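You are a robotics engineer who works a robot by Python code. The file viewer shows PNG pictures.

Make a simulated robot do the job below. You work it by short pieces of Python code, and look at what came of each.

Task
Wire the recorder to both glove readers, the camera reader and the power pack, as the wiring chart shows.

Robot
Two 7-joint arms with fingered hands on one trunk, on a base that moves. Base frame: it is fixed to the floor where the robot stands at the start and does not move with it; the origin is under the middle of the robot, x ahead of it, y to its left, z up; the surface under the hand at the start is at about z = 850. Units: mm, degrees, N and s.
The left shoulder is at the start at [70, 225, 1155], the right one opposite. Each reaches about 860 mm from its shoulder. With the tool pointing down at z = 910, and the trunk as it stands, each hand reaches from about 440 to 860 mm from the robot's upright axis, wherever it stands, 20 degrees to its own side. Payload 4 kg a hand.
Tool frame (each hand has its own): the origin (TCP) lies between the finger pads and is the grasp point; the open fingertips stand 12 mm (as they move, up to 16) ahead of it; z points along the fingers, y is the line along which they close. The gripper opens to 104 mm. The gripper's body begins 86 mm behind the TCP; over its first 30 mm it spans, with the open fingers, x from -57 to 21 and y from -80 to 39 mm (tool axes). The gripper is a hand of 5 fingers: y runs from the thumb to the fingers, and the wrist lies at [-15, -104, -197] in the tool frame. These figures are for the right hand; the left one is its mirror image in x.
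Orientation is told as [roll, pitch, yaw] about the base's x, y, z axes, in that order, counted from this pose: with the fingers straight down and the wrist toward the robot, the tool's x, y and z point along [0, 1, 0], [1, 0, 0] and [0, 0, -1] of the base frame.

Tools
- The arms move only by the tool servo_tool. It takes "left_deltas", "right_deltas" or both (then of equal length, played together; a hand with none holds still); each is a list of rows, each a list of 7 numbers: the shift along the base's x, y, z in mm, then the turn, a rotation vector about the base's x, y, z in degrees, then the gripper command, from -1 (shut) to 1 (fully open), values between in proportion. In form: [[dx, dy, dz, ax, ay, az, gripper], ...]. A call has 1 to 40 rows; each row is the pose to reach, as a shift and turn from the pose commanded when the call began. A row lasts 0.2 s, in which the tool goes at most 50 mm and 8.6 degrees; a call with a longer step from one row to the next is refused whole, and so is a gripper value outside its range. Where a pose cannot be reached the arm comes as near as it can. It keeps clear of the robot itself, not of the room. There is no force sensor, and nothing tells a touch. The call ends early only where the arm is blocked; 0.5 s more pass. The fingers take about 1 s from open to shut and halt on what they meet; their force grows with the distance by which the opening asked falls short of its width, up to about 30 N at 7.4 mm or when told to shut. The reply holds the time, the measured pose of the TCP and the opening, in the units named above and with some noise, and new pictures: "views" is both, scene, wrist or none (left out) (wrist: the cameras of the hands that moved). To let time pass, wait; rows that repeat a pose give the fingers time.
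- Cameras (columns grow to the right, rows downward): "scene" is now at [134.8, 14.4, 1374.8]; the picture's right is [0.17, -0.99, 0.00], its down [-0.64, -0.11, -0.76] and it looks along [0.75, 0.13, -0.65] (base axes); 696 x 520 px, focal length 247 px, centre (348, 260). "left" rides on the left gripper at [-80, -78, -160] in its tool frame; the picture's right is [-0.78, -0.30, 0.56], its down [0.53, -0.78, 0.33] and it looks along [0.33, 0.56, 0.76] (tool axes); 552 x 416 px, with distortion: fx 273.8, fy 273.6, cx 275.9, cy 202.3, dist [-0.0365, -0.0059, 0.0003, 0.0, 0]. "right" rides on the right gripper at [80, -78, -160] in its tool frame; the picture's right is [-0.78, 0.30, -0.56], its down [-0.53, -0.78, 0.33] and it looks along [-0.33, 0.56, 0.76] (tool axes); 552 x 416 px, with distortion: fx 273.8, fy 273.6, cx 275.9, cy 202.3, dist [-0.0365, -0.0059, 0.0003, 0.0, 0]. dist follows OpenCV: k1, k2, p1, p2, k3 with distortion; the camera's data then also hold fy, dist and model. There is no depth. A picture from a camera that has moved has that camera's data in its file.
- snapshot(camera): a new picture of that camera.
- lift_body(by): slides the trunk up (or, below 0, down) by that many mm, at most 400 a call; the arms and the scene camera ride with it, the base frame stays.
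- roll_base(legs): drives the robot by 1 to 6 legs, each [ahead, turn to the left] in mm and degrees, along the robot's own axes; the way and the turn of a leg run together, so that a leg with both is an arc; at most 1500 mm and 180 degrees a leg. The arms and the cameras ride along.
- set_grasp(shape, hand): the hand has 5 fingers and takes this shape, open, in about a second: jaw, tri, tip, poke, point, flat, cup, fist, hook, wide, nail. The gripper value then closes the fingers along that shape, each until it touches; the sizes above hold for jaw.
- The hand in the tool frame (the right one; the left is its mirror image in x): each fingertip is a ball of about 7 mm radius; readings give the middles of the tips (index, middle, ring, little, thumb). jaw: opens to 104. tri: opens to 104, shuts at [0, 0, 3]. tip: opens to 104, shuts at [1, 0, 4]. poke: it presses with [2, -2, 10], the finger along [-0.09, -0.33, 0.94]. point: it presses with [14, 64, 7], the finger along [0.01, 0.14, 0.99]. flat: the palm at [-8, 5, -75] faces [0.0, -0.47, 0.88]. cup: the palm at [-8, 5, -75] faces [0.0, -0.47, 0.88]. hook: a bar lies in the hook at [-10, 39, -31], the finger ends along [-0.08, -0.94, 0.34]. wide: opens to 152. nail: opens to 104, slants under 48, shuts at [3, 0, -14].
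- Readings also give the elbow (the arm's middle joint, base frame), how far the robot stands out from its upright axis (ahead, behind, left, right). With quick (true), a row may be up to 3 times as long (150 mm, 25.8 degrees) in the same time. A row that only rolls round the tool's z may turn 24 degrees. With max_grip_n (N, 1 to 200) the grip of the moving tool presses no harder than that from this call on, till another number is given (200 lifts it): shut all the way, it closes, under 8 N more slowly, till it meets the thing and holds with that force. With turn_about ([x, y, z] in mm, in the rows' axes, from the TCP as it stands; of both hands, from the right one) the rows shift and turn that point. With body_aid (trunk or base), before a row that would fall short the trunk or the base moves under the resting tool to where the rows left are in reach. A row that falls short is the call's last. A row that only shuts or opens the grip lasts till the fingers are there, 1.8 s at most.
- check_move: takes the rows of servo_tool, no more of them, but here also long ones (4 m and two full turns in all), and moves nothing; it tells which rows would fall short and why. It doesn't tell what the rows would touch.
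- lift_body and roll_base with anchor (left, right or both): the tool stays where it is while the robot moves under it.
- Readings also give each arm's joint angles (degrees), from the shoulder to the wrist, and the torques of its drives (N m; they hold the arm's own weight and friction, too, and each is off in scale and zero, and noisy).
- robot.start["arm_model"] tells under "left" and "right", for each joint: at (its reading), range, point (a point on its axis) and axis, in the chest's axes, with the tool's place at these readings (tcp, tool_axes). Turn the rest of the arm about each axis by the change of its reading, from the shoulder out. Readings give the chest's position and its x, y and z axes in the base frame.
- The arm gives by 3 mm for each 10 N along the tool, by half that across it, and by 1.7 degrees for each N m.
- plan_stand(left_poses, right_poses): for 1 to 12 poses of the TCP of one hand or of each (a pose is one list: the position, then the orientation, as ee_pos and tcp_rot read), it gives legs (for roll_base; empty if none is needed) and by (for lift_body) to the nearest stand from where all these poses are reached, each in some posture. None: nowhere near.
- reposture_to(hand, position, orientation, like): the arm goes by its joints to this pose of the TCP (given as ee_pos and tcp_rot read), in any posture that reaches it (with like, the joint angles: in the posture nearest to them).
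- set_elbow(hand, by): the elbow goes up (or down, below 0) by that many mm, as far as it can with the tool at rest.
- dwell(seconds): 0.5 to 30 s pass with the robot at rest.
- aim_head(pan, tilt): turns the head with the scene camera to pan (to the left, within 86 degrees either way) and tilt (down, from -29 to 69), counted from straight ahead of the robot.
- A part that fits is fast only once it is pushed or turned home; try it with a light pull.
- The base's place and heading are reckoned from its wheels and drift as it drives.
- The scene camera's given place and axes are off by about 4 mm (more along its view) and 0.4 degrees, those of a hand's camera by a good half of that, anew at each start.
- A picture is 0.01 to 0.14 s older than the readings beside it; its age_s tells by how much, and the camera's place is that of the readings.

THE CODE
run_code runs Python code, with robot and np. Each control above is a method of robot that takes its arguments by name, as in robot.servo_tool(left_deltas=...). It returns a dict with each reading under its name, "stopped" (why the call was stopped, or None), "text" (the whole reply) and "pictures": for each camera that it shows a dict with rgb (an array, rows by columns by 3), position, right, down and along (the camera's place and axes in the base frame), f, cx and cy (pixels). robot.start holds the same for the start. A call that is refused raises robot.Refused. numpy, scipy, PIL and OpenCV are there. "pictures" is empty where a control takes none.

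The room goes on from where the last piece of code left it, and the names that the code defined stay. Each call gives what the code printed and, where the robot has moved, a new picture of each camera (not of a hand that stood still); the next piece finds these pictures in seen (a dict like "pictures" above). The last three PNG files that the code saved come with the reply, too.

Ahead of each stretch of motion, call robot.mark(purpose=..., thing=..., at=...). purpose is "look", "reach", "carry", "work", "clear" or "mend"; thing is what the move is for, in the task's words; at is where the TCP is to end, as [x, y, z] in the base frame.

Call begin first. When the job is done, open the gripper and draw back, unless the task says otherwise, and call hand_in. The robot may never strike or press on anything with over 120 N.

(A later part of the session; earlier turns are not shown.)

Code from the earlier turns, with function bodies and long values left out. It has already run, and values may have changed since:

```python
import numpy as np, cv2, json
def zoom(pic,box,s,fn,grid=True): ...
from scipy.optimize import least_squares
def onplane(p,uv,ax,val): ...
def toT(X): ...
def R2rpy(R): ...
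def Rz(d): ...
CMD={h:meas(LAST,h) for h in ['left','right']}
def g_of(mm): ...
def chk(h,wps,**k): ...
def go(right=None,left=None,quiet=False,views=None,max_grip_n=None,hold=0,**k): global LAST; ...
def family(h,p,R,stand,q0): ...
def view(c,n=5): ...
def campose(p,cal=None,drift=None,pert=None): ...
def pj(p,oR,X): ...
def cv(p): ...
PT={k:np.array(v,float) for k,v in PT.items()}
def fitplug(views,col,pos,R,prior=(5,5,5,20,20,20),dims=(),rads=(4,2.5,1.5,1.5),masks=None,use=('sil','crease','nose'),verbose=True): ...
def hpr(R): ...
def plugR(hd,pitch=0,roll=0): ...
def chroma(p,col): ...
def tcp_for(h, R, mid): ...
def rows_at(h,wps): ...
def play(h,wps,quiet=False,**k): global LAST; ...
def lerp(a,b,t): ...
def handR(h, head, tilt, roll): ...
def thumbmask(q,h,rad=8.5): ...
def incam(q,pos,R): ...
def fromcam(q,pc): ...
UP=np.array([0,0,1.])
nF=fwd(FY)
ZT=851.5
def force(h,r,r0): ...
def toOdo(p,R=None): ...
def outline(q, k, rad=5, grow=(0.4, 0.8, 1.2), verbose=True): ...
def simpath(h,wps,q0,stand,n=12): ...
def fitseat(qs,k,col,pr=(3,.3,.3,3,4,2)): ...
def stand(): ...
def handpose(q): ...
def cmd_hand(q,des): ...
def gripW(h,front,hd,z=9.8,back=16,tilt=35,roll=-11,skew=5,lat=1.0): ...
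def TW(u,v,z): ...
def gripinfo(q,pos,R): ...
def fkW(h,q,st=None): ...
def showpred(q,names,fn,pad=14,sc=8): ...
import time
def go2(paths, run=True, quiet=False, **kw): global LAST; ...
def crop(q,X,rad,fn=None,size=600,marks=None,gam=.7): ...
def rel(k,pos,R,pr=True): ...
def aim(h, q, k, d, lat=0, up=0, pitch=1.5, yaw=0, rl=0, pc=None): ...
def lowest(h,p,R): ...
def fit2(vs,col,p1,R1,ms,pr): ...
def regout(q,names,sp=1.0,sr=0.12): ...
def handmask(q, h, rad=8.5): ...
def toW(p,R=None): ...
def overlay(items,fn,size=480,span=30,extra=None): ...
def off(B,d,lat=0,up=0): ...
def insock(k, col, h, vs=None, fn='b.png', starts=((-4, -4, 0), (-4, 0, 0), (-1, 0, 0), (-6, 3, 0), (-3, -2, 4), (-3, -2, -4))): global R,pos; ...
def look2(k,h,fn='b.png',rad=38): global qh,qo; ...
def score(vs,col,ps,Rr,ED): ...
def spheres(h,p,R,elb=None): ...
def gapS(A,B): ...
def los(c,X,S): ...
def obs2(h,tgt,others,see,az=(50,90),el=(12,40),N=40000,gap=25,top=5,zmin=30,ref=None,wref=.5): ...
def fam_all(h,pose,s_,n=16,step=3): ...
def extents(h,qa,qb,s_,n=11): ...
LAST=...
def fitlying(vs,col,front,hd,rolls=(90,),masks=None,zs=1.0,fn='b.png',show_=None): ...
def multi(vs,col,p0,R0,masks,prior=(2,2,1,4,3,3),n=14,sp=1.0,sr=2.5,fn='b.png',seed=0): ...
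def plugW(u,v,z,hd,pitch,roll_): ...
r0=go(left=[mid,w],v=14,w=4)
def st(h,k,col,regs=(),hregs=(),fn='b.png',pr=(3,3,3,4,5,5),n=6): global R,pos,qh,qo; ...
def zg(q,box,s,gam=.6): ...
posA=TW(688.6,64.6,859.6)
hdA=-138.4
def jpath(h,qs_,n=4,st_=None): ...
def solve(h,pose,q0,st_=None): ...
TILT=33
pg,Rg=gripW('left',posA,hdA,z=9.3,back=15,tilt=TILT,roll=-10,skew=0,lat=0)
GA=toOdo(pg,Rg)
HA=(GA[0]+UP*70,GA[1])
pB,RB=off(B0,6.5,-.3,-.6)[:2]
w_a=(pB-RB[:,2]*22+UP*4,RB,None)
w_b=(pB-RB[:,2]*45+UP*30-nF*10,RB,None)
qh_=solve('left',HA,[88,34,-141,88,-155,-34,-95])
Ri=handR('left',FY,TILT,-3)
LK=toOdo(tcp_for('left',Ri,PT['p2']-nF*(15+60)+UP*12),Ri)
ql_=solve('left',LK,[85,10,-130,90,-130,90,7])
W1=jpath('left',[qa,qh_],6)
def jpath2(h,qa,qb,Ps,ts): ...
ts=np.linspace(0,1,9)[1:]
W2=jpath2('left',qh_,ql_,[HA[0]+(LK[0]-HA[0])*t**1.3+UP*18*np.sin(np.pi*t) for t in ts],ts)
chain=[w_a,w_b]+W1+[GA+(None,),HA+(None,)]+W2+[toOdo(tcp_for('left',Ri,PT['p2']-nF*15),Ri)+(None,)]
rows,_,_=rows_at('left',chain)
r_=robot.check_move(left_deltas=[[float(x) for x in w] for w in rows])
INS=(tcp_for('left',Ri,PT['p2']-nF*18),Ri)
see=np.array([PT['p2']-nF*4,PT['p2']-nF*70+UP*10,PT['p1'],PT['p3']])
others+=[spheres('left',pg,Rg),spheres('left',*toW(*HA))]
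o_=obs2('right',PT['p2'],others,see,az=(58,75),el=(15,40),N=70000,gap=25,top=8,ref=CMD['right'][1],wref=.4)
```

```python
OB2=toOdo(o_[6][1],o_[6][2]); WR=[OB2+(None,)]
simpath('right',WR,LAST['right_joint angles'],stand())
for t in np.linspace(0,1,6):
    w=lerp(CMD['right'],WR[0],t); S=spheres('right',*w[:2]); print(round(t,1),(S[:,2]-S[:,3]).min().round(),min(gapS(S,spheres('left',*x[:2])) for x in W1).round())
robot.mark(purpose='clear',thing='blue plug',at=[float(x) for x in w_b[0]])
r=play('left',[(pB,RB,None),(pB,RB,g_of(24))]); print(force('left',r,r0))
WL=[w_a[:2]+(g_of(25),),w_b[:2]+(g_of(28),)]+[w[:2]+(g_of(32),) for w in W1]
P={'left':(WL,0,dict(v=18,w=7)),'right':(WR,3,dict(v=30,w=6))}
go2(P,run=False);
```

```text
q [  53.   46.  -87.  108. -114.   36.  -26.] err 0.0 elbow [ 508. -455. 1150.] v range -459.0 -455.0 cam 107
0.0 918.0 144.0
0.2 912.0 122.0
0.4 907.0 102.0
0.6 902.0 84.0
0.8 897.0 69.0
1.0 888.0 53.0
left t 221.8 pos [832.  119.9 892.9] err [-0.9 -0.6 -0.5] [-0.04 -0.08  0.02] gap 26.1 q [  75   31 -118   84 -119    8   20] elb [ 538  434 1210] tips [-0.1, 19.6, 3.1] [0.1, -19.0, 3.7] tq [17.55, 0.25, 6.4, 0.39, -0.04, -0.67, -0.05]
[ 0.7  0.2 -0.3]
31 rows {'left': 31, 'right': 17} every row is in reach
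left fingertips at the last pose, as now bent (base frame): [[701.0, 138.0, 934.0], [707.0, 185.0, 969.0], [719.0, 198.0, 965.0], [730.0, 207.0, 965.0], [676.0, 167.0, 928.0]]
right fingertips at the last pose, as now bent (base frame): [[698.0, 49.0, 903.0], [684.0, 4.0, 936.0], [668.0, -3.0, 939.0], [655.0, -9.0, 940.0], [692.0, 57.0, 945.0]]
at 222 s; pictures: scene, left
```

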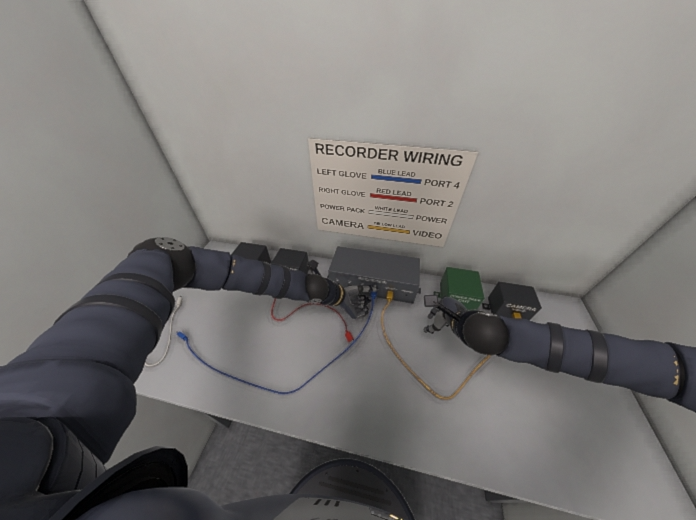

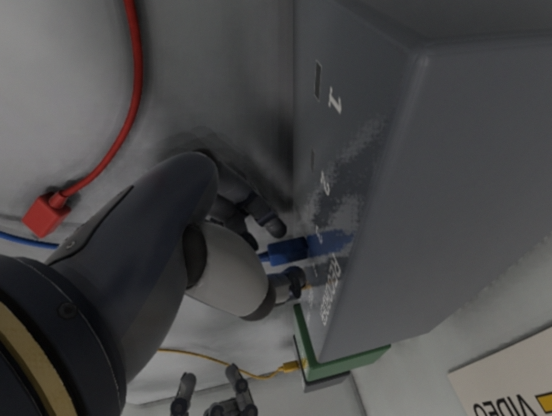

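```python
robot.mark(purpose='reach',thing='red lead, free plug',at=[float(x) for x in HA[0]])
P={'left':(WL,0,dict(v=22,w=8)),'right':(WR,3,dict(v=30,w=6))}
r=go2(P)
```

```text
left t 228.2 pos [689.9 154.4 933.5] err [ 0.6 -0.1 -0.2] [-0.12  0.29  0.03] gap 32.7 q [  94   36 -142   90 -159  -31  -90] elb [ 574.  403. 1300.]
right t 228.2 pos [695.7  48.5 925.3] err [-0.  -1.   1.8] [-0.08 -0.01 -0.12] gap 26.6 q [  54   46  -88  108 -114   36  -26] elb [ 508. -455. 1151.]
at 228 s; pictures: scene, right, left
```

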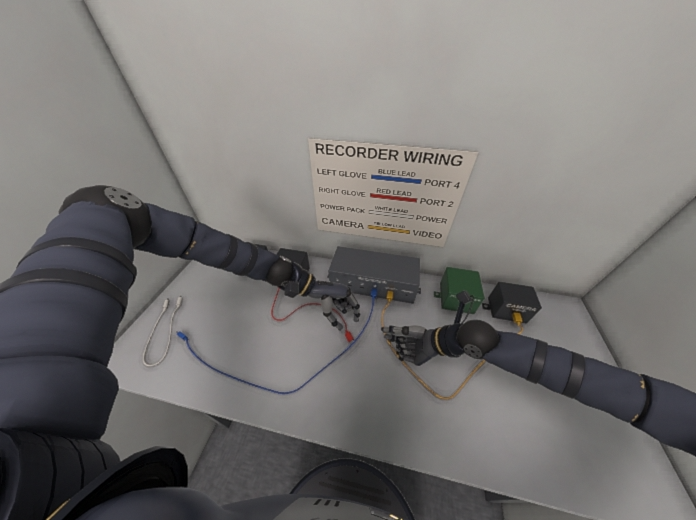

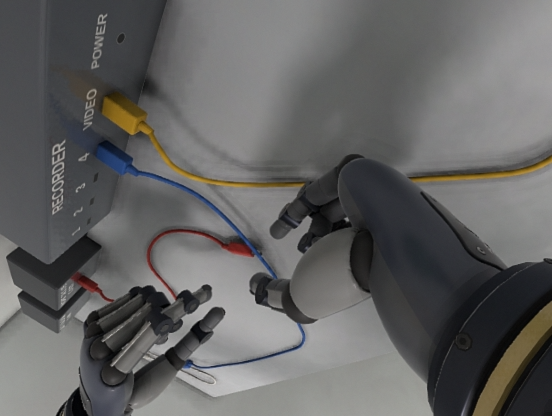

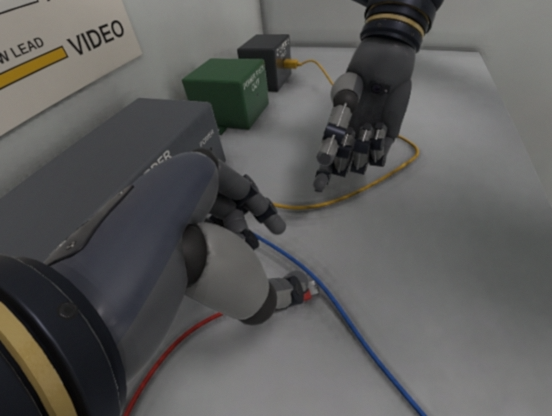

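```python
qr=view('right',6); ql=view('left',4); QR_P2=qr
regout(qr,['pow','p3','p2'])
for k in ('pow','p3','p2','p1'): outline(qr,k,rad=2)
ps,Rr=multi([qr],'r',posA,plugR(hdA,0,28),[None],prior=(2,2,1,4,2,3),n=8,fn=None)
it=fitseat([qr],'p4','b',pr=(3,.5,.5,3,4,2))+fitseat([qr],'vid','y',pr=(3,.5,.5,3,4,2))
overlay([(qr,'r',ps,Rr),(ql,'r',ps,Rr)],'a.png',size=600,span=36); overlay(it,'b.png',size=600,span=30)
zoom(qr,(55,170,125,250),10,'c.png')
```

```text
pow pred [120.13  40.87] shift [ 0.4  -2.95] score 21.1 g 0.8
p3 pred [ 94.9  178.54] shift [ 0.45 -1.3 ] score 8.7 g 0.4
p2 pred [ 91.03 202.09] shift [ 0.45 -1.  ] score 6.1 g 0.8
pert [-0.38  1.86 -0.11  0.07  0.02 -0.08]
pow pred [120.56  37.94] shift [-0.   -0.05] score 21.5 g 0.4
p3 pred [ 95.31 177.27] shift [ 0.05 -0.05] score 8.8 g 0.4
p2 pred [ 91.46 201.03] shift [ 0.05 -0.  ] score 6.2 g 0.8
p1 pred [ 88.33 220.93] shift [ 0.1  -0.05] score 5.8 g 0.8
64 [689.2  63.9 859.3] [-142.4    2.6   31.2]
64 [689.2  64.1 859.2] [-142.5    2.6   31.3]
63 [689.4  63.8 859.4] [-142.8    3.2   31.3]
front [-0.15  0.1  -0.07] tip [8.34 0.08 0.06] yaw/pitch/roll [-0.1 -0.9  2.9]
front [-0.27  0.07  0.36] tip [8.23 0.25 0.27] yaw/pitch/roll [1.2 0.6 2.3]
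at 228 s; pictures: a.png, b.png, c.png
```

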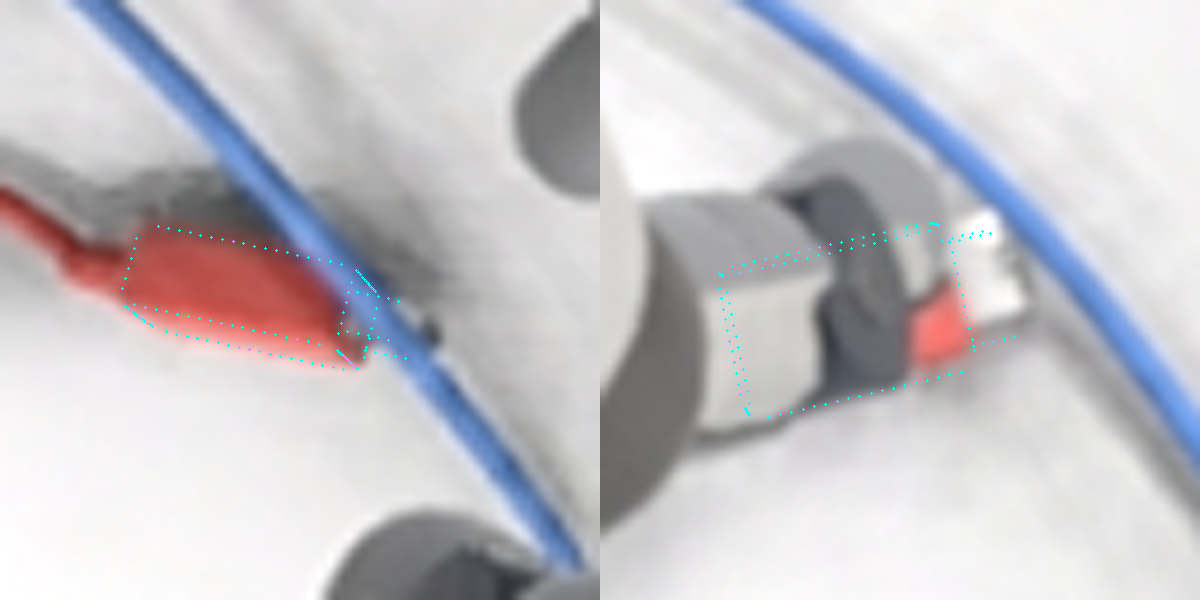

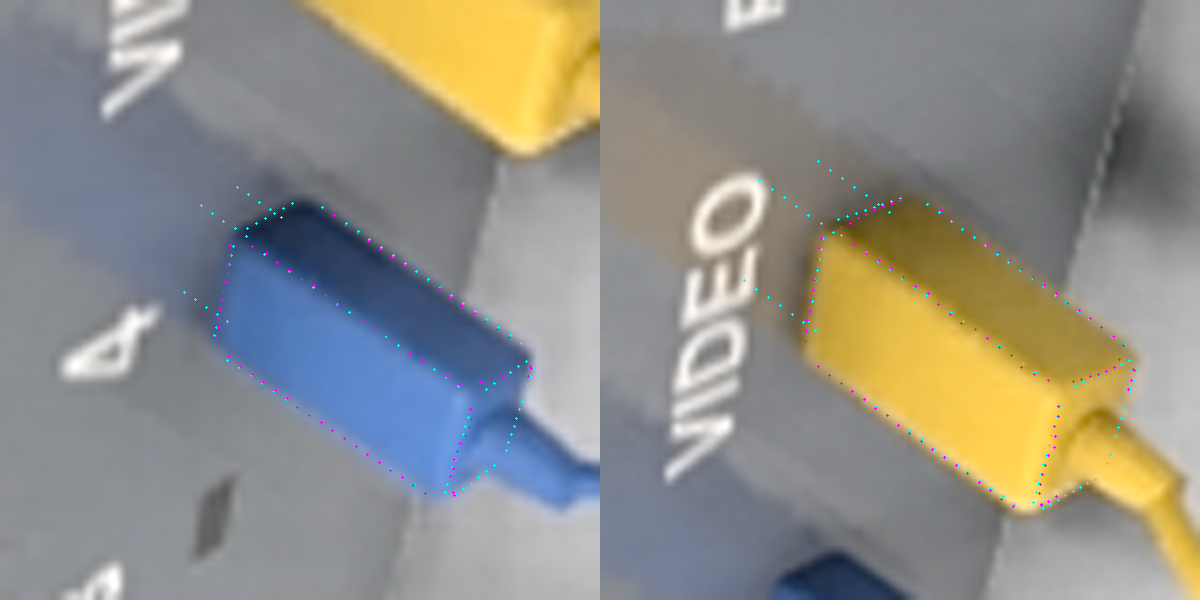

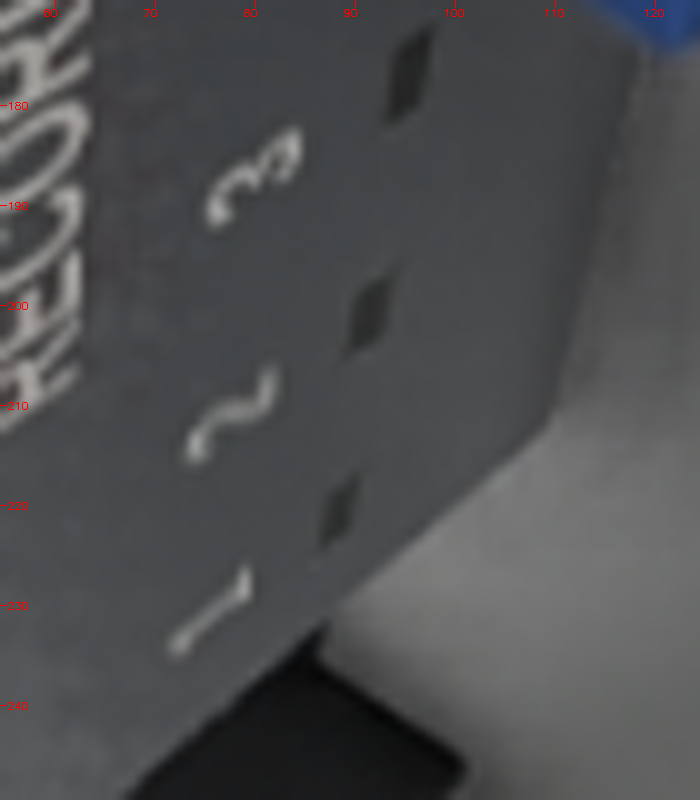

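```python
posA=TW(688.8,64.4,859.5); hdA=-139
pg,Rg=gripW('left',posA,hdA,z=9.0,back=15.5,tilt=TILT,roll=-10,skew=1,lat=0)
w=cmd_hand(ql,(pg+UP*3,Rg))+(g_of(25),); mid=(w[0]+UP*22,w[1],g_of(25))
chk('left',[mid,w],v=20)
robot.mark(purpose='reach',thing='red lead, free plug',at=[float(x) for x in w[0]])
r0=go(left=[mid,w],v=20); time.sleep(.4)
ql=view('left',5); qr=view('right',5); regout(qr,['pow','p3','p2'])
ps,Rr=multi([ql,qr],'r',posA,plugR(hdA,0,28),[thumbmask(ql,'left'),None],prior=(2,2,1,4,2,3),n=8,fn=None)
def balls(q,h='left'):
    hp=handpose(q); return np.array(q['rd'][h+'_fingertips'])[[0,4]]@hp[1].T+hp[0]
bl=balls(ql); print('balls: height',(bl[:,2]-ZT).round(1),'along, left',((bl-ps)@Rz(hpr(Rr)[0]))[:,:2].round(1).tolist())
overlay([(ql,'r',ps,Rr),(qr,'r',ps,Rr)],'a.png',size=650,span=42,extra=bl)
```

```text
5 rows: every row is in reach
left fingertips at the last pose, as now bent (base frame): [[701.0, 137.0, 867.0], [706.0, 184.0, 899.0], [717.0, 198.0, 897.0], [726.0, 208.0, 897.0], [672.0, 170.0, 860.0]]
left t 229.5 pos [688.  154.  866.4] err [ 0.3 -0.7  0.4] [0.   0.02 0.1 ] gap 23.5 q [  83   34 -138   82 -158  -32  -96] elb [ 534  449 1246]
pow pred [120.39  39.76] shift [ 0.65 -1.6 ] score 24.8 g 0.4
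p3 pred [ 94.96 177.82] shift [ 0.75 -0.55] score 6.4 g 0.8
p2 pred [ 91.06 201.45] shift [ 0.65 -0.4 ] score 4.9 g 0.8
pert [-0.04  1.29 -0.13  0.05  0.01 -0.1 ]
113 [689.8  62.3 860.4] [-138.1    0.2   29.4]
101 [690.2  62.3 860.5] [-135.7    3.6   39.2]
85 [688.5  64.1 858.7] [-137.2   -0.6   30.8]
balls: height [14.3  9.2] along, left [[-15.3, 16.5], [-16.8, -22.3]]
at 230 s; pictures: scene, left, a.png
```

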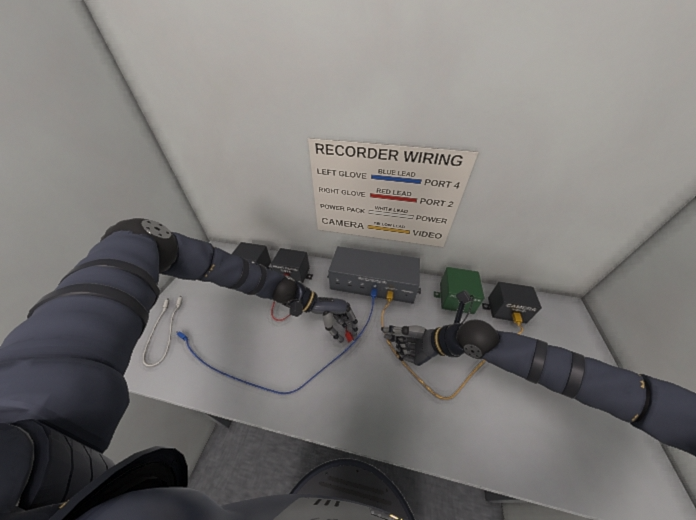

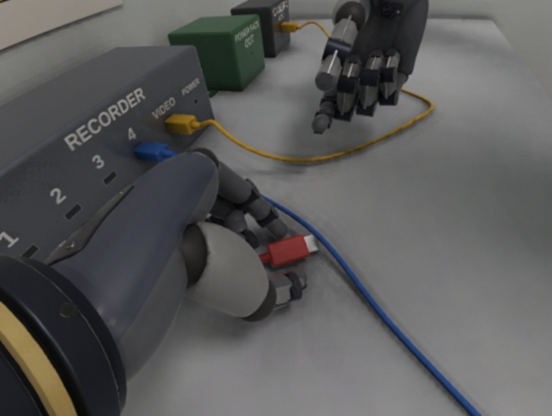

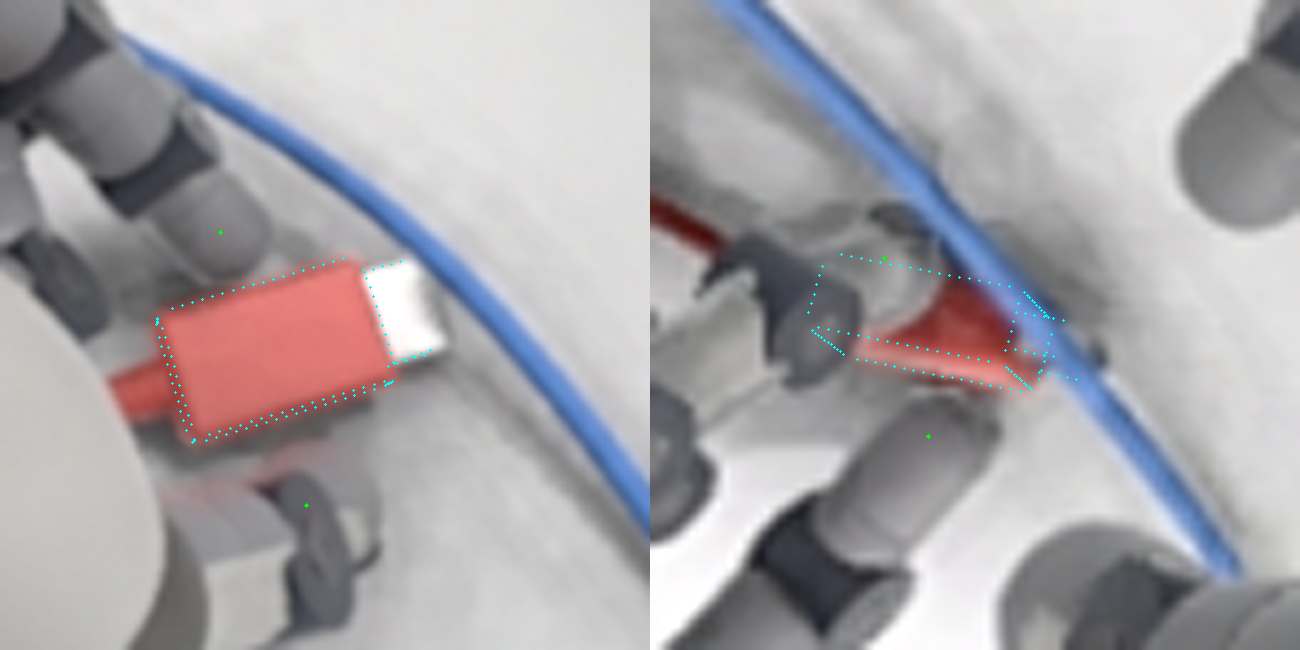

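```python
posA,RA=ps,Rr
p0,Rc=CMD['left']; side=Rz(hpr(RA)[0])[:,1]
p1=p0-UP*3.0+side*2.0
r=play('left',[(p1,Rc,g_of(23)),(p1-UP*1.3,Rc,g_of(17)),(p1-UP*1.3,Rc,-1)],max_grip_n=25); print(force('left',r,r0)); time.sleep(.4)
ql=view('left',5); qr=view('right',5); regout(qr,['pow','p3','p2'])
res=[]
for rl in (0,10,20,30,40):
    ps,Rr,ED=fitplug([ql,qr],'r',posA-UP*(29-rl)*.08,plugR(hpr(RA)[0],0,rl),prior=(2,2,2,4,3,4),masks=[thumbmask(ql,'left'),None],rads=(3,2,1.5,1.5),verbose=False); res.append((score([ql,qr],'r',ps,Rr,ED),ps,Rr)); print(rl,round(res[-1][0]),toT(ps).round(1),hpr(Rr).round(1))
_,ps,Rr=max(res,key=lambda x:x[0]); gripinfo(ql,ps,Rr); bl=balls(ql); print((bl[:,2]-ZT).round(1))
overlay([(ql,'r',ps,Rr),(qr,'r',ps,Rr)],'a.png',size=650,span=36,extra=bl)
```

```text
left t 230.7 pos [689.3 153.8 863.6] err [0.2 0.6 1.9] [0.07 0.09 0.1 ] gap 14.5 q [  82   33 -137   81 -158  -32  -96] elb [ 538  448 1243] tips [-0.8, 12.2, 3.6] [-2.6, -13.9, 2.3] tq [15.08, -0.11, 4.42, -0.37, 0.09, -0.01, -0.24]
[ 0.1  0.1 -2.7]
pow pred [118.19  36.2 ] shift [2.35 0.85] score 22.8 g 0.4
p3 pred [ 93.43 175.77] shift [1.9  0.65] score 6.7 g 0.4
p2 pred [ 89.66 199.64] shift [1.75 0.6 ] score 5.1 g 0.8
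pert [ 1.11  0.57  0.17  0.03 -0.03 -0.1 ]
0 76 [688.5  62.3 858.1] [-136.8    0.3    4.7]
10 70 [688.5  62.6 858.1] [-136.5    2.9   13. ]
20 88 [688.2  63.5 860.1] [-138.1    0.3   26.9]
30 86 [688.2  63.5 860.1] [-138.1    0.3   27.1]
40 85 [688.   63.7 860.7] [-136.6    2.9   39.1]
hand [691.3 146.5 864.9] index, thumb in the plug frame [[-15.1, 13.4, -2.0], [-14.2, -11.0, 7.5]]
[13.  10.4]
at 231 s; pictures: scene, left, a.png
```

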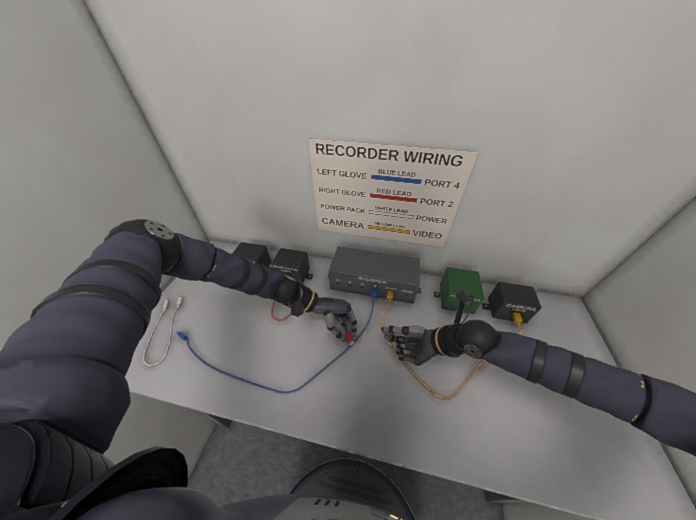

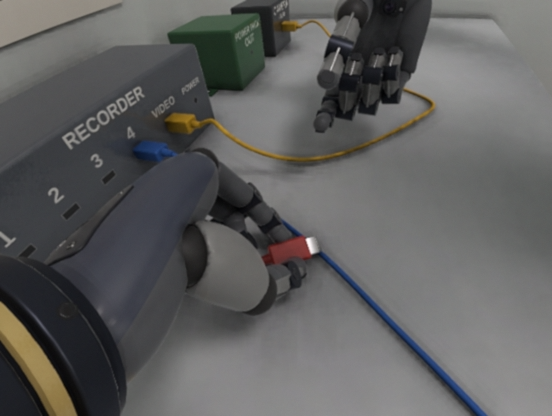

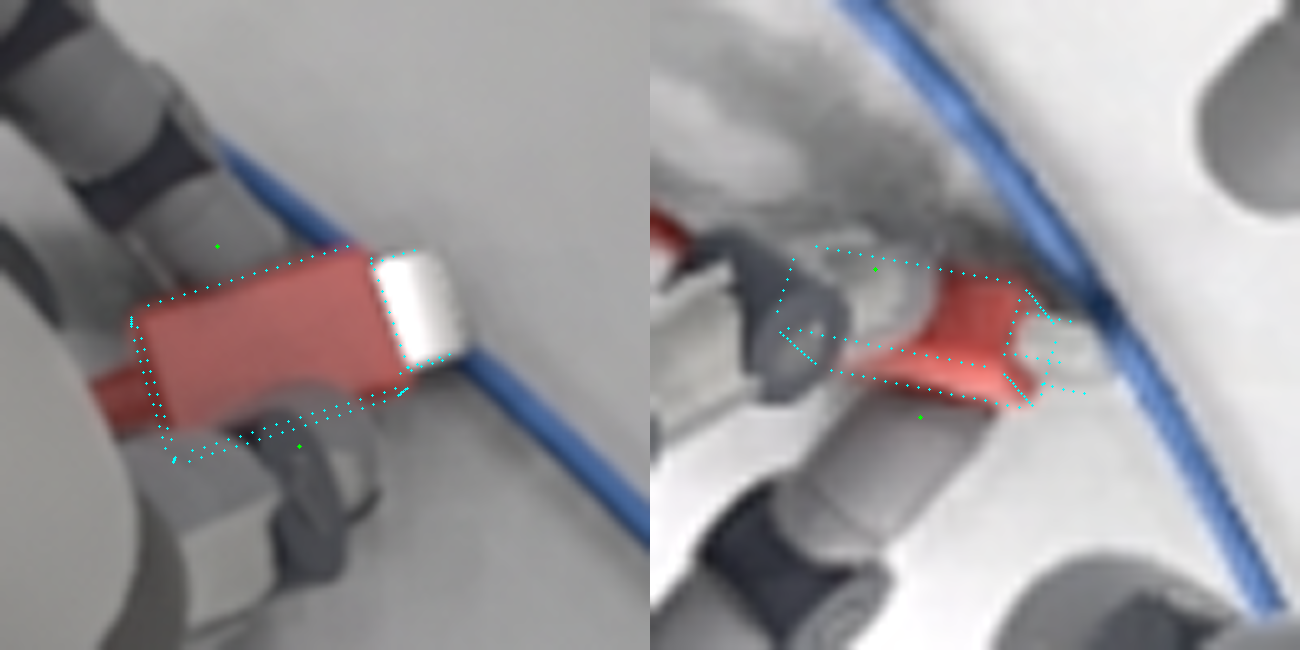

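```python
p0,Rc=CMD['left']
robot.mark(purpose='carry',thing='red plug to port 2',at=[float(x) for x in LK[0]])
r=play('left',[(p0+UP*4,Rc,None),(p0+UP*10,Rc,None),(p0+UP*16,Rc,None)]); print(force('left',r,r0)); time.sleep(.4)
pc=incam(ql,ps,Rr)
ql=view('left',5); qr=view('right',5); regout(qr,['pow','p3','p2'])
p1_,R1_=fromcam(ql,pc); res=[]
for rl in (-10,0,10,20,30,40):
  for pt in (-10,0,10):
    R2=plugR(hpr(R1_)[0],pt,rl); mid_=p1_-R1_[:,0]*15
    ps,Rr,ED=fitplug([ql,qr],'r',mid_+R2[:,0]*15,R2,prior=(2,2,2,4,4,4),masks=[thumbmask(ql,'left'),None],rads=(3,2,1.5,1.5),verbose=False); res.append((score([ql,qr],'r',ps,Rr,ED),ps,Rr))
res.sort(key=lambda x:-x[0])
for x in res[:6]: print(round(x[0]),toT(x[1]).round(1),hpr(x[2]).round(1))
_,ps,Rr=res[0]; gripinfo(ql,ps,Rr); bl=balls(ql); print((bl[:,2]-ZT).round(1))
overlay([(ql,'r',ps,Rr),(qr,'r',ps,Rr)],'a.png',size=650,span=36,extra=bl)
```

```text
left t 231.8 pos [688.3 153.2 876.8] err [-0.8 -0.  -0.9] [ 0.07 -0.05  0.11] gap 10.0 q [  85   34 -138   83 -158  -31  -95] elb [ 534  448 1254] tips [-3.1, 3.4, 1.0] [0.5, -6.8, -0.2] tq [17.01, 0.25, 5.26, -0.17, 0.32, -0.68, -0.01]
[-0.8  1.9  2.8]
pow pred [120.89  39.41] shift [ 0.1 -1.3] score 23.1 g 0.4
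p3 pred [ 95.4  177.54] shift [ 0.3  -0.45] score 6.1 g 0.8
p2 pred [ 91.49 201.16] shift [ 0.25 -0.25] score 4.9 g 0.8
pert [-0.18  0.95 -0.21  0.03  0.01 -0.08]
28 [689.3  65.3 869.2] [-143.3    6.1   40.1]
25 [690.2  65.8 871.5] [-139.1    2.   -21.6]
25 [691.2  66.4 874.1] [-129.4    4.7   -3.1]
24 [691.4  65.8 874.2] [-128.8    3.7   -0.8]
22 [690.9  66.1 874.4] [-132.9   -3.6  -16.7]
22 [691.5  64.1 875.2] [-135.7   -4.     1.9]
hand [692.3 148.1 878.3] index, thumb in the plug frame [[-15.7, 7.8, 5.0], [-18.2, -1.9, 9.3]]
[28.2 25.5]
at 233 s; pictures: scene, left, a.png
```

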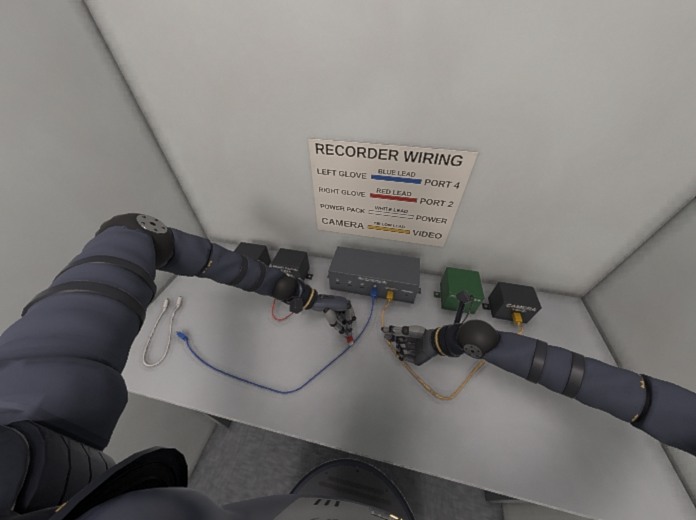

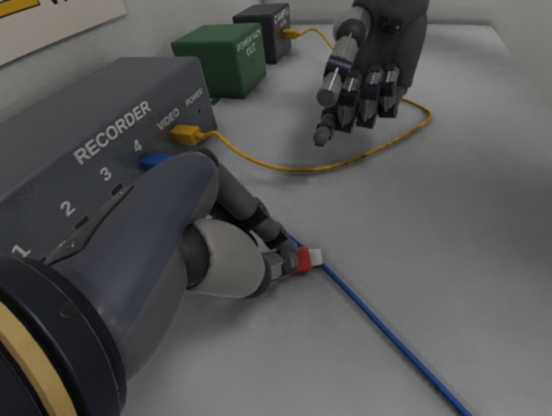

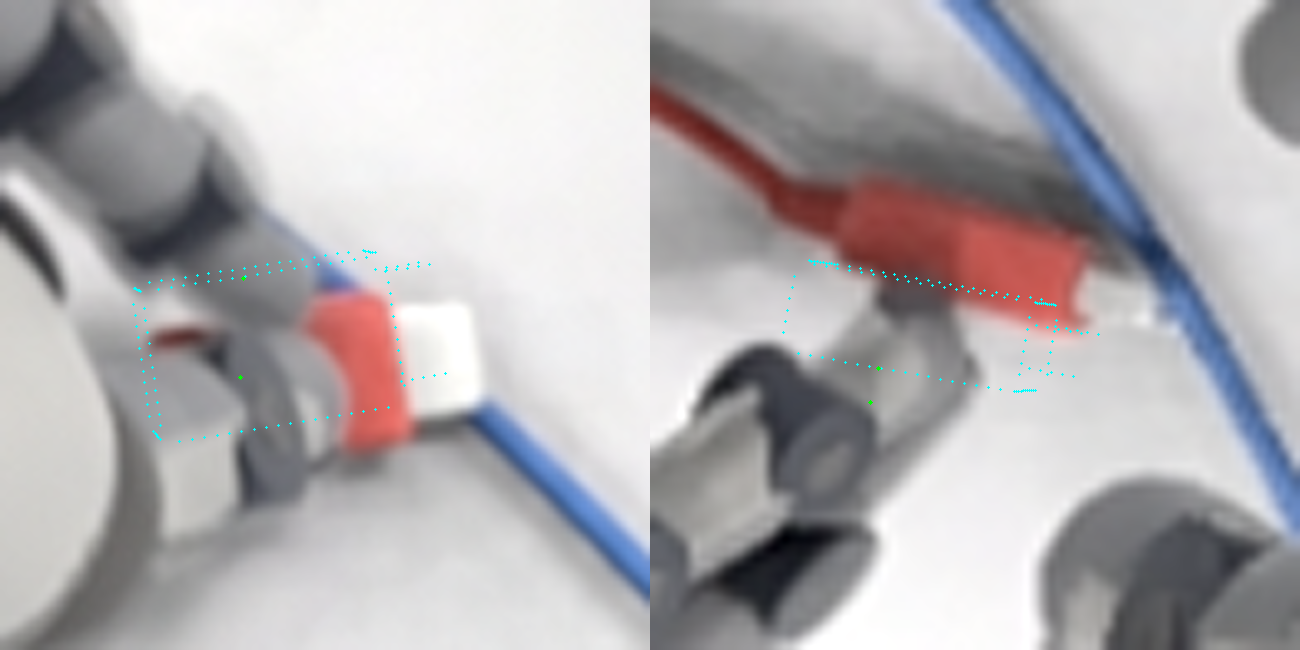

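```python
def idxmask(q,h):
    m=thumbmask(q,h); oR=campose(q); hp=handpose(q); tp=np.array(q['rd'][h+'_fingertips'])[0]
    for d,rr in [([0,0,0],8),([0,4,-8],8),([0,9,-18],9)]:
        X=hp[0]+hp[1]@(tp+d); u=pj(q,oR,X)[0]; cv2.circle(m,(int(u[0]+.5),int(u[1]+.5)),int(rr*q['f']/((X-oR[0])@oR[1][:,2])+.5),1,-1)
    return m
res=[]
for rl in (0,15,30,45,60,75,90):
  for dv in (-3,0,3):
    z=ZT+.5+5*abs(np.cos(np.radians(rl)))+8.25*abs(np.sin(np.radians(rl)))
    ps,Rr,ED=fitplug([ql,qr],'r',TW(688.5,63+dv,z),plugR(-140,0,rl),prior=(3,3,1,5,3,6),masks=[idxmask(ql,'left'),None],rads=(4,3,2,1.5,1.5),verbose=False); res.append((score([ql,qr],'r',ps,Rr,ED),ps,Rr))
res.sort(key=lambda x:-x[0])
for x in res[:6]: print(round(x[0]),toT(x[1]).round(1),hpr(x[2]).round(1))
_,ps,Rr=res[0]
overlay([(ql,'r',ps,Rr),(qr,'r',ps,Rr)],'a.png',size=650,span=36)
zoom(qr,(170,200,300,330),8,'b.png')
```

```text
100 [688.4  64.4 860.5] [-147.7    0.2   37.7]
100 [688.4  64.4 860.5] [-147.6    0.1   37.5]
100 [688.4  64.4 860.5] [-147.6    0.1   37.5]
100 [688.4  64.4 860.5] [-147.6    0.1   37.6]
86 [688.5  64.2 860.2] [-147.3    0.6   39.9]
86 [688.5  64.2 860.2] [-147.4    0.6   39.9]
at 233 s; pictures: a.png, b.png
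```

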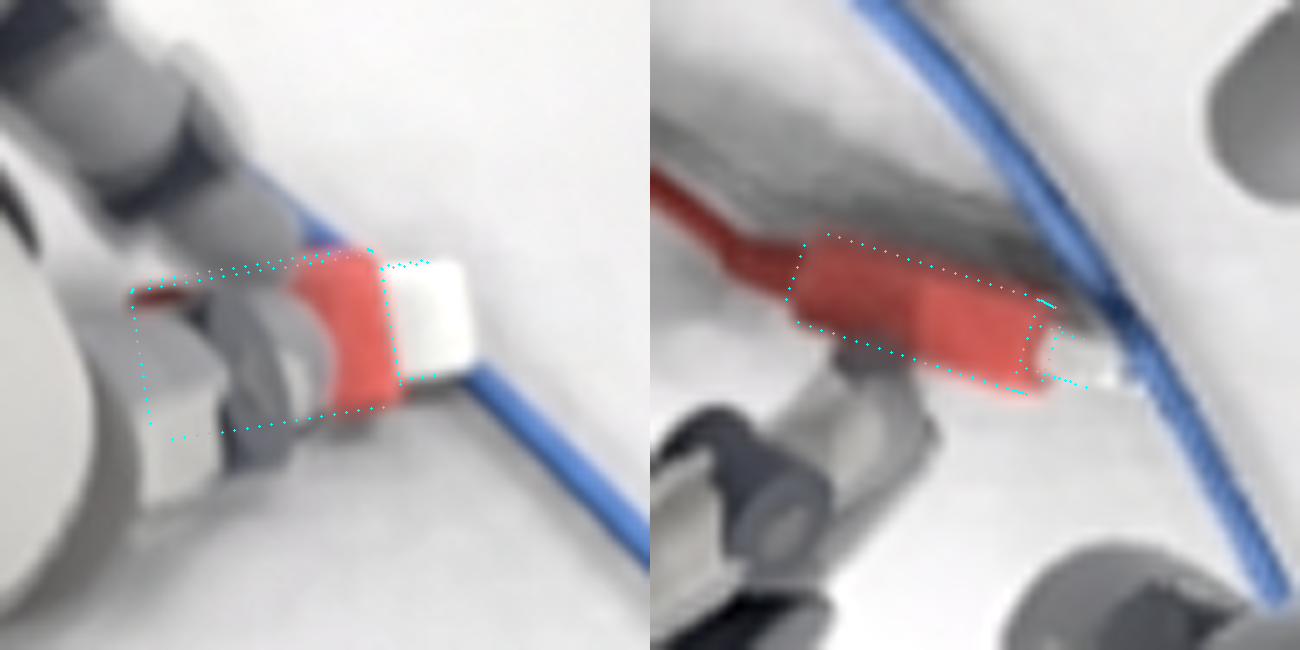

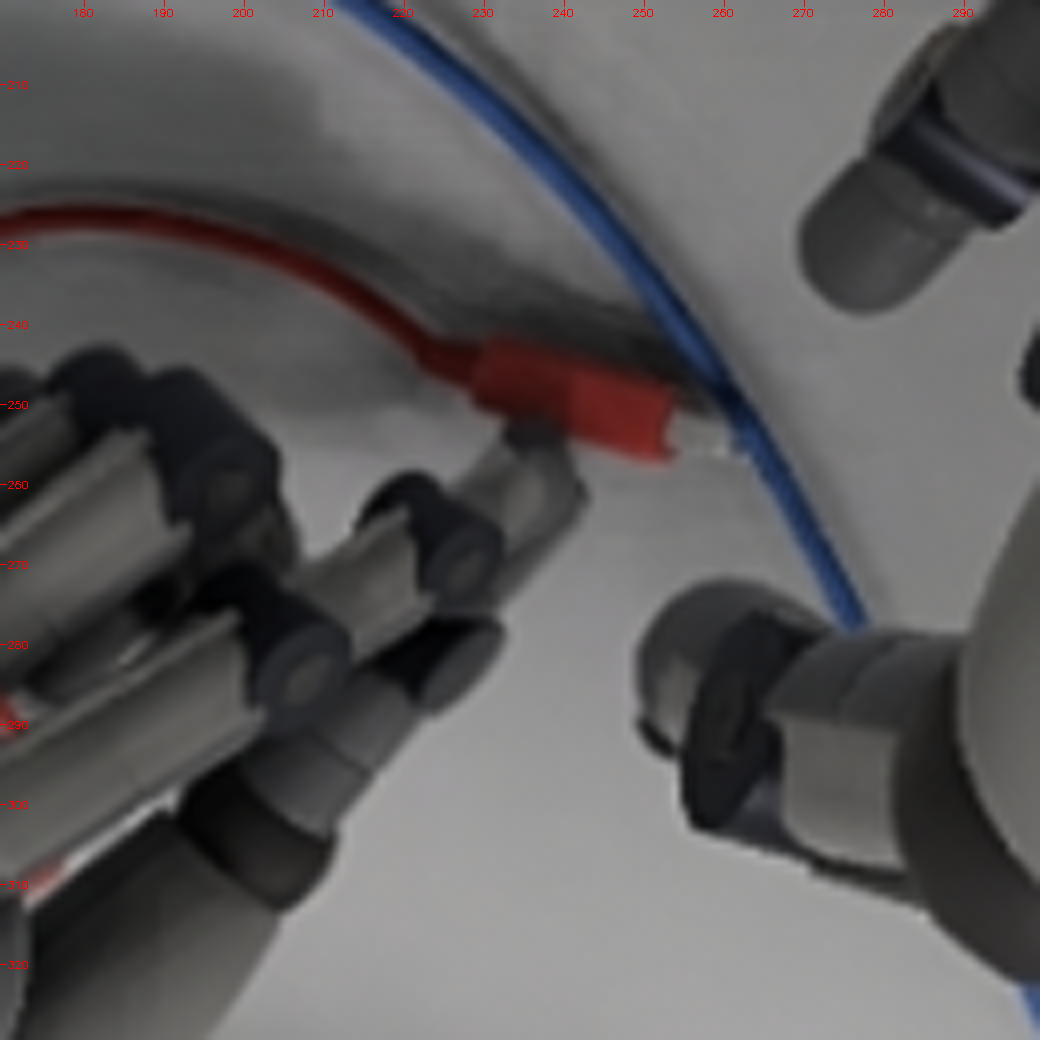

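```python
posA,RA=ps,Rr; hdA=hpr(RA)[0]; FA=Rz(hdA)
def trace(q,col,box,axis):
    c=chroma(q,col); x0,y0,x1,y1=box; out=[]
    for y in range(y0,y1,4):
        w=np.clip(c[y,x0:x1]-.5*c[y,x0:x1].max(),0,None)
        if c[y,x0:x1].max()>.15: out.append(((w*np.arange(x0,x1)).sum()/w.sum(),y))
    return out
tr=trace(qr,'b',(200,196,285,275),0)
for z in (2.5,8):
    print(z,[((onplane(cv(qr),u,2,ZT+z)-posA)@FA)[:2].round().tolist() for u in tr[::2]])
print('left view',[((onplane(cv(ql),u,2,ZT+2.5)-posA)@FA)[:2].round().tolist() for u in [(290,236),(300,245),(324,267),(350,293)]])
print('left view +8',[((onplane(cv(ql),u,2,ZT+8)-posA)@FA)[:2].round().tolist() for u in [(290,236),(300,245),(324,267),(350,293)]])
def poseA(x,z,rl=-3,back=15.5,tilt=33):
    # the middle between the two tips: x to the plug's left, z over the table
    return gripW('left',posA+FA[:,1]*x,hdA,z=z,back=back,tilt=tilt,roll=rl,skew=1,lat=0)
for a_ in ((-2,22),(-2,10)):
    f=family('left',*toOdo(*poseA(*a_)),stand(),LAST['left_joint angles']); print([(q.round().astype(int).tolist()) for q,e in f])
```

```text
2.5 [[-56.0, 58.0], [-43.0, 52.0], [-31.0, 45.0], [-22.0, 37.0], [-13.0, 28.0], [-5.0, 19.0], [2.0, 9.0], [9.0, -1.0], [16.0, -13.0], [22.0, -25.0]]
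8 [[-53.0, 63.0], [-40.0, 57.0], [-29.0, 50.0], [-20.0, 43.0], [-11.0, 34.0], [-4.0, 25.0], [3.0, 15.0], [11.0, 5.0], [17.0, -6.0], [23.0, -17.0]]
left view [[-10.0, 26.0], [-4.0, 16.0], [10.0, -7.0], [23.0, -31.0]]
left view +8 [[-11.0, 22.0], [-4.0, 12.0], [10.0, -10.0], [22.0, -33.0]]
[[89, 24, -146, 76, -162, -39, -86]]
[[87, 24, -146, 74, -162, -40, -87]]
at 233 s; pictures: none, as the robot has not moved
```

```python
def poseA(x,z,rl=-3,back=15.5,tilt=34,dh=3):
    R_=handR('left',hdA+dh,tilt,rl); return tcp_for('left',R_,np.r_[posA[:2],ZT+z]-FA[:,0]*back+FA[:,1]*x),R_
w=cmd_hand(ql,poseA(-3,10.5)); w1=cmd_hand(ql,poseA(-3,28))
wps=[lerp(CMD['left'],w1,.5)[:2]+(g_of(20),),w1+(g_of(30),),w1+(None,),lerp(w1,w,.5)[:2]+(None,),w+(None,)]
rows,_,_=rows_at('left',wps+[cmd_hand(ql,poseA(-10,14))+(None,)]); print(robot.check_move(left_deltas=[[float(x) for x in a] for a in rows])['text'])
robot.mark(purpose='mend',thing='red plug that slid out of the pinch',at=[float(x) for x in w[0]])
r0=play('left',wps); time.sleep(.5)
def lookA(rolls,hd=None,dx=(0,),fn='a.png',mask=idxmask):
    global ql,qr,ps,Rr
    ql=view('left',5); qr=view('right',5); qr['pert']=QR_P2['pert']*.6; res=[]
    for rl in rolls:
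      for d in dx:
        c,s=np.cos(np.radians(rl)),np.sin(np.radians(rl)); cen=np.r_[posA[:2],ZT+.5]+FA[:,1]*(d-3.5+8.25*c-5*s)+UP*(8.25*s+5*c)
        p_,R_,ED=fitplug([ql,qr],'r',cen,plugR(hd or hdA,0,rl),prior=(3,3,1,5,3,6),masks=[mask(ql,'left'),None],rads=(4,3,2,1.5,1.5),verbose=False); res.append((score([ql,qr],'r',p_,R_,ED),p_,R_))
    res.sort(key=lambda x:-x[0])
    for x in res[:3]: print(round(x[0]),toT(x[1]).round(1),hpr(x[2]).round(1))
    _,ps,Rr=res[0]; bl=balls(ql); print('balls: height',(bl[:,2]-ZT).round(1),'along, left',((bl-ps)@Rz(hpr(Rr)[0]))[:,:2].round(1).tolist())
    overlay([(ql,'r',ps,Rr),(qr,'r',ps,Rr)],fn,size=650,span=40,extra=bl)
lookA((30,38,45))
```

```text
every row is in reach
left fingertips at the last pose, as now bent (base frame): [[681.0, 156.0, 867.0], [710.0, 185.0, 906.0], [723.0, 198.0, 903.0], [734.0, 205.0, 902.0], [685.0, 165.0, 863.0]]
left t 234.3 pos [687.9 153.6 864. ] err [-0.1 -0.2 -0.4] [ 0.25  0.04 -0.01] gap 29.8 q [  87   25 -146   76 -162  -38  -86] elb [ 565  410 1265] tips [-0.2, 21.2, 4.1] [0.1, -22.8, 2.4] tq [17.65, -0.4, 4.91, -1.46, 0.45, -0.57, -0.12]
103 [686.5  65.7 859.7] [-145.     1.6   36.3]
103 [686.6  65.7 859.8] [-144.7    1.3   36.3]
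102 [686.6  65.7 859.7] [-144.8    1.5   36.5]
balls: height [9.3 8.5] along, left [[-15.2, 21.1], [-16.2, -22.9]]
at 234 s; pictures: scene, left, a.png
```

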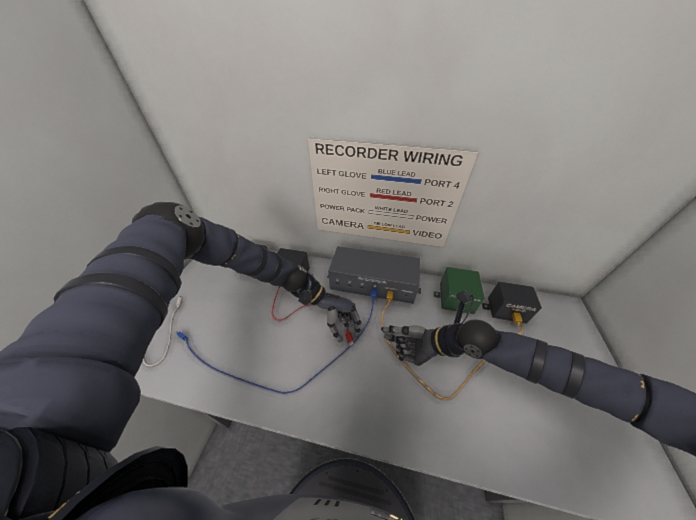

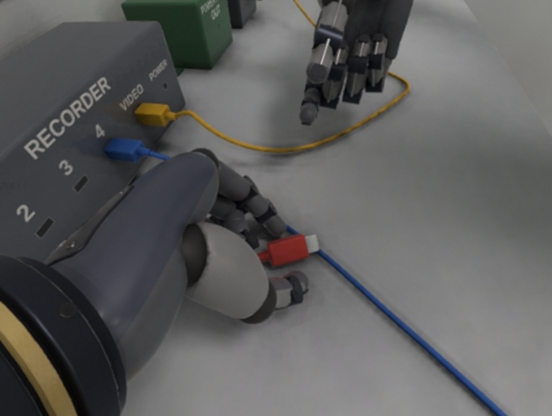

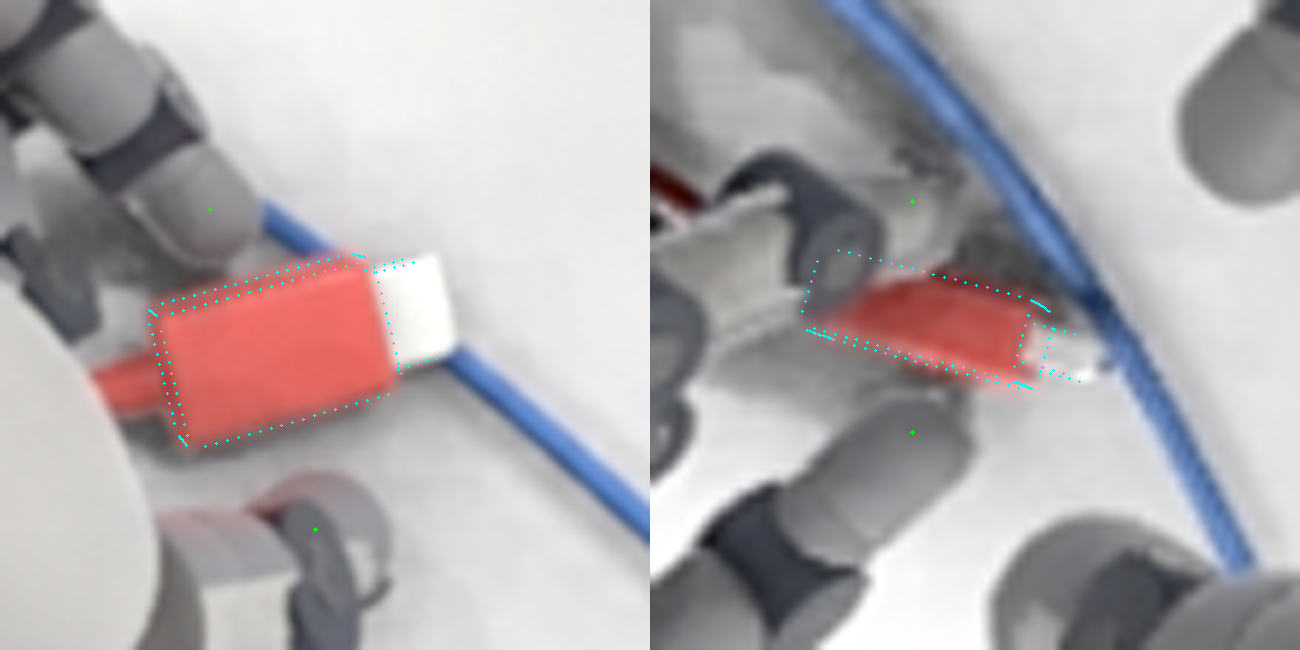

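```python
posA=ps.copy(); hdA=hpr(Rr)[0]; FA=Rz(hdA); p0,Rc=CMD['left']
mv=lambda x,z,g=None:(p0+FA[:,1]*x+UP*z,Rc,g)
r=play('left',[mv(-4,0),mv(-6.3,1.8),mv(-8.3,3.4),mv(-9,4.4),mv(-9,4.6,g_of(24)),mv(-8.6,4.6,g_of(19)),mv(-8.4,4.6,g_of(15))]); time.sleep(.5)
lookA((40,60,75,90),dx=(0,-3,-6))
```

```text
left t 236.5 pos [683.1 158.8 870.8] err [-0.1 -1.9  1.8] [0.03 0.   0.08] gap 13.9 q [  88   26 -146   77 -162  -38  -87] elb [ 562  416 1274] tips [-2.3, 6.8, 1.2] [-0.3, -5.8, -1.3] tq [16.1, -0.59, 2.95, -2.04, -0.06, 0.32, -0.23]
75 [680.9  75.6 861.1] [-152.8    1.4   56.4]
75 [680.9  75.6 861.1] [-152.7    1.2   56.5]
75 [680.9  75.6 861.1] [-152.9    1.5   56.2]
balls: height [21.1 21.4] along, left [[-15.5, 8.5], [-16.7, -4.4]]
at 237 s; pictures: scene, left, a.png
```

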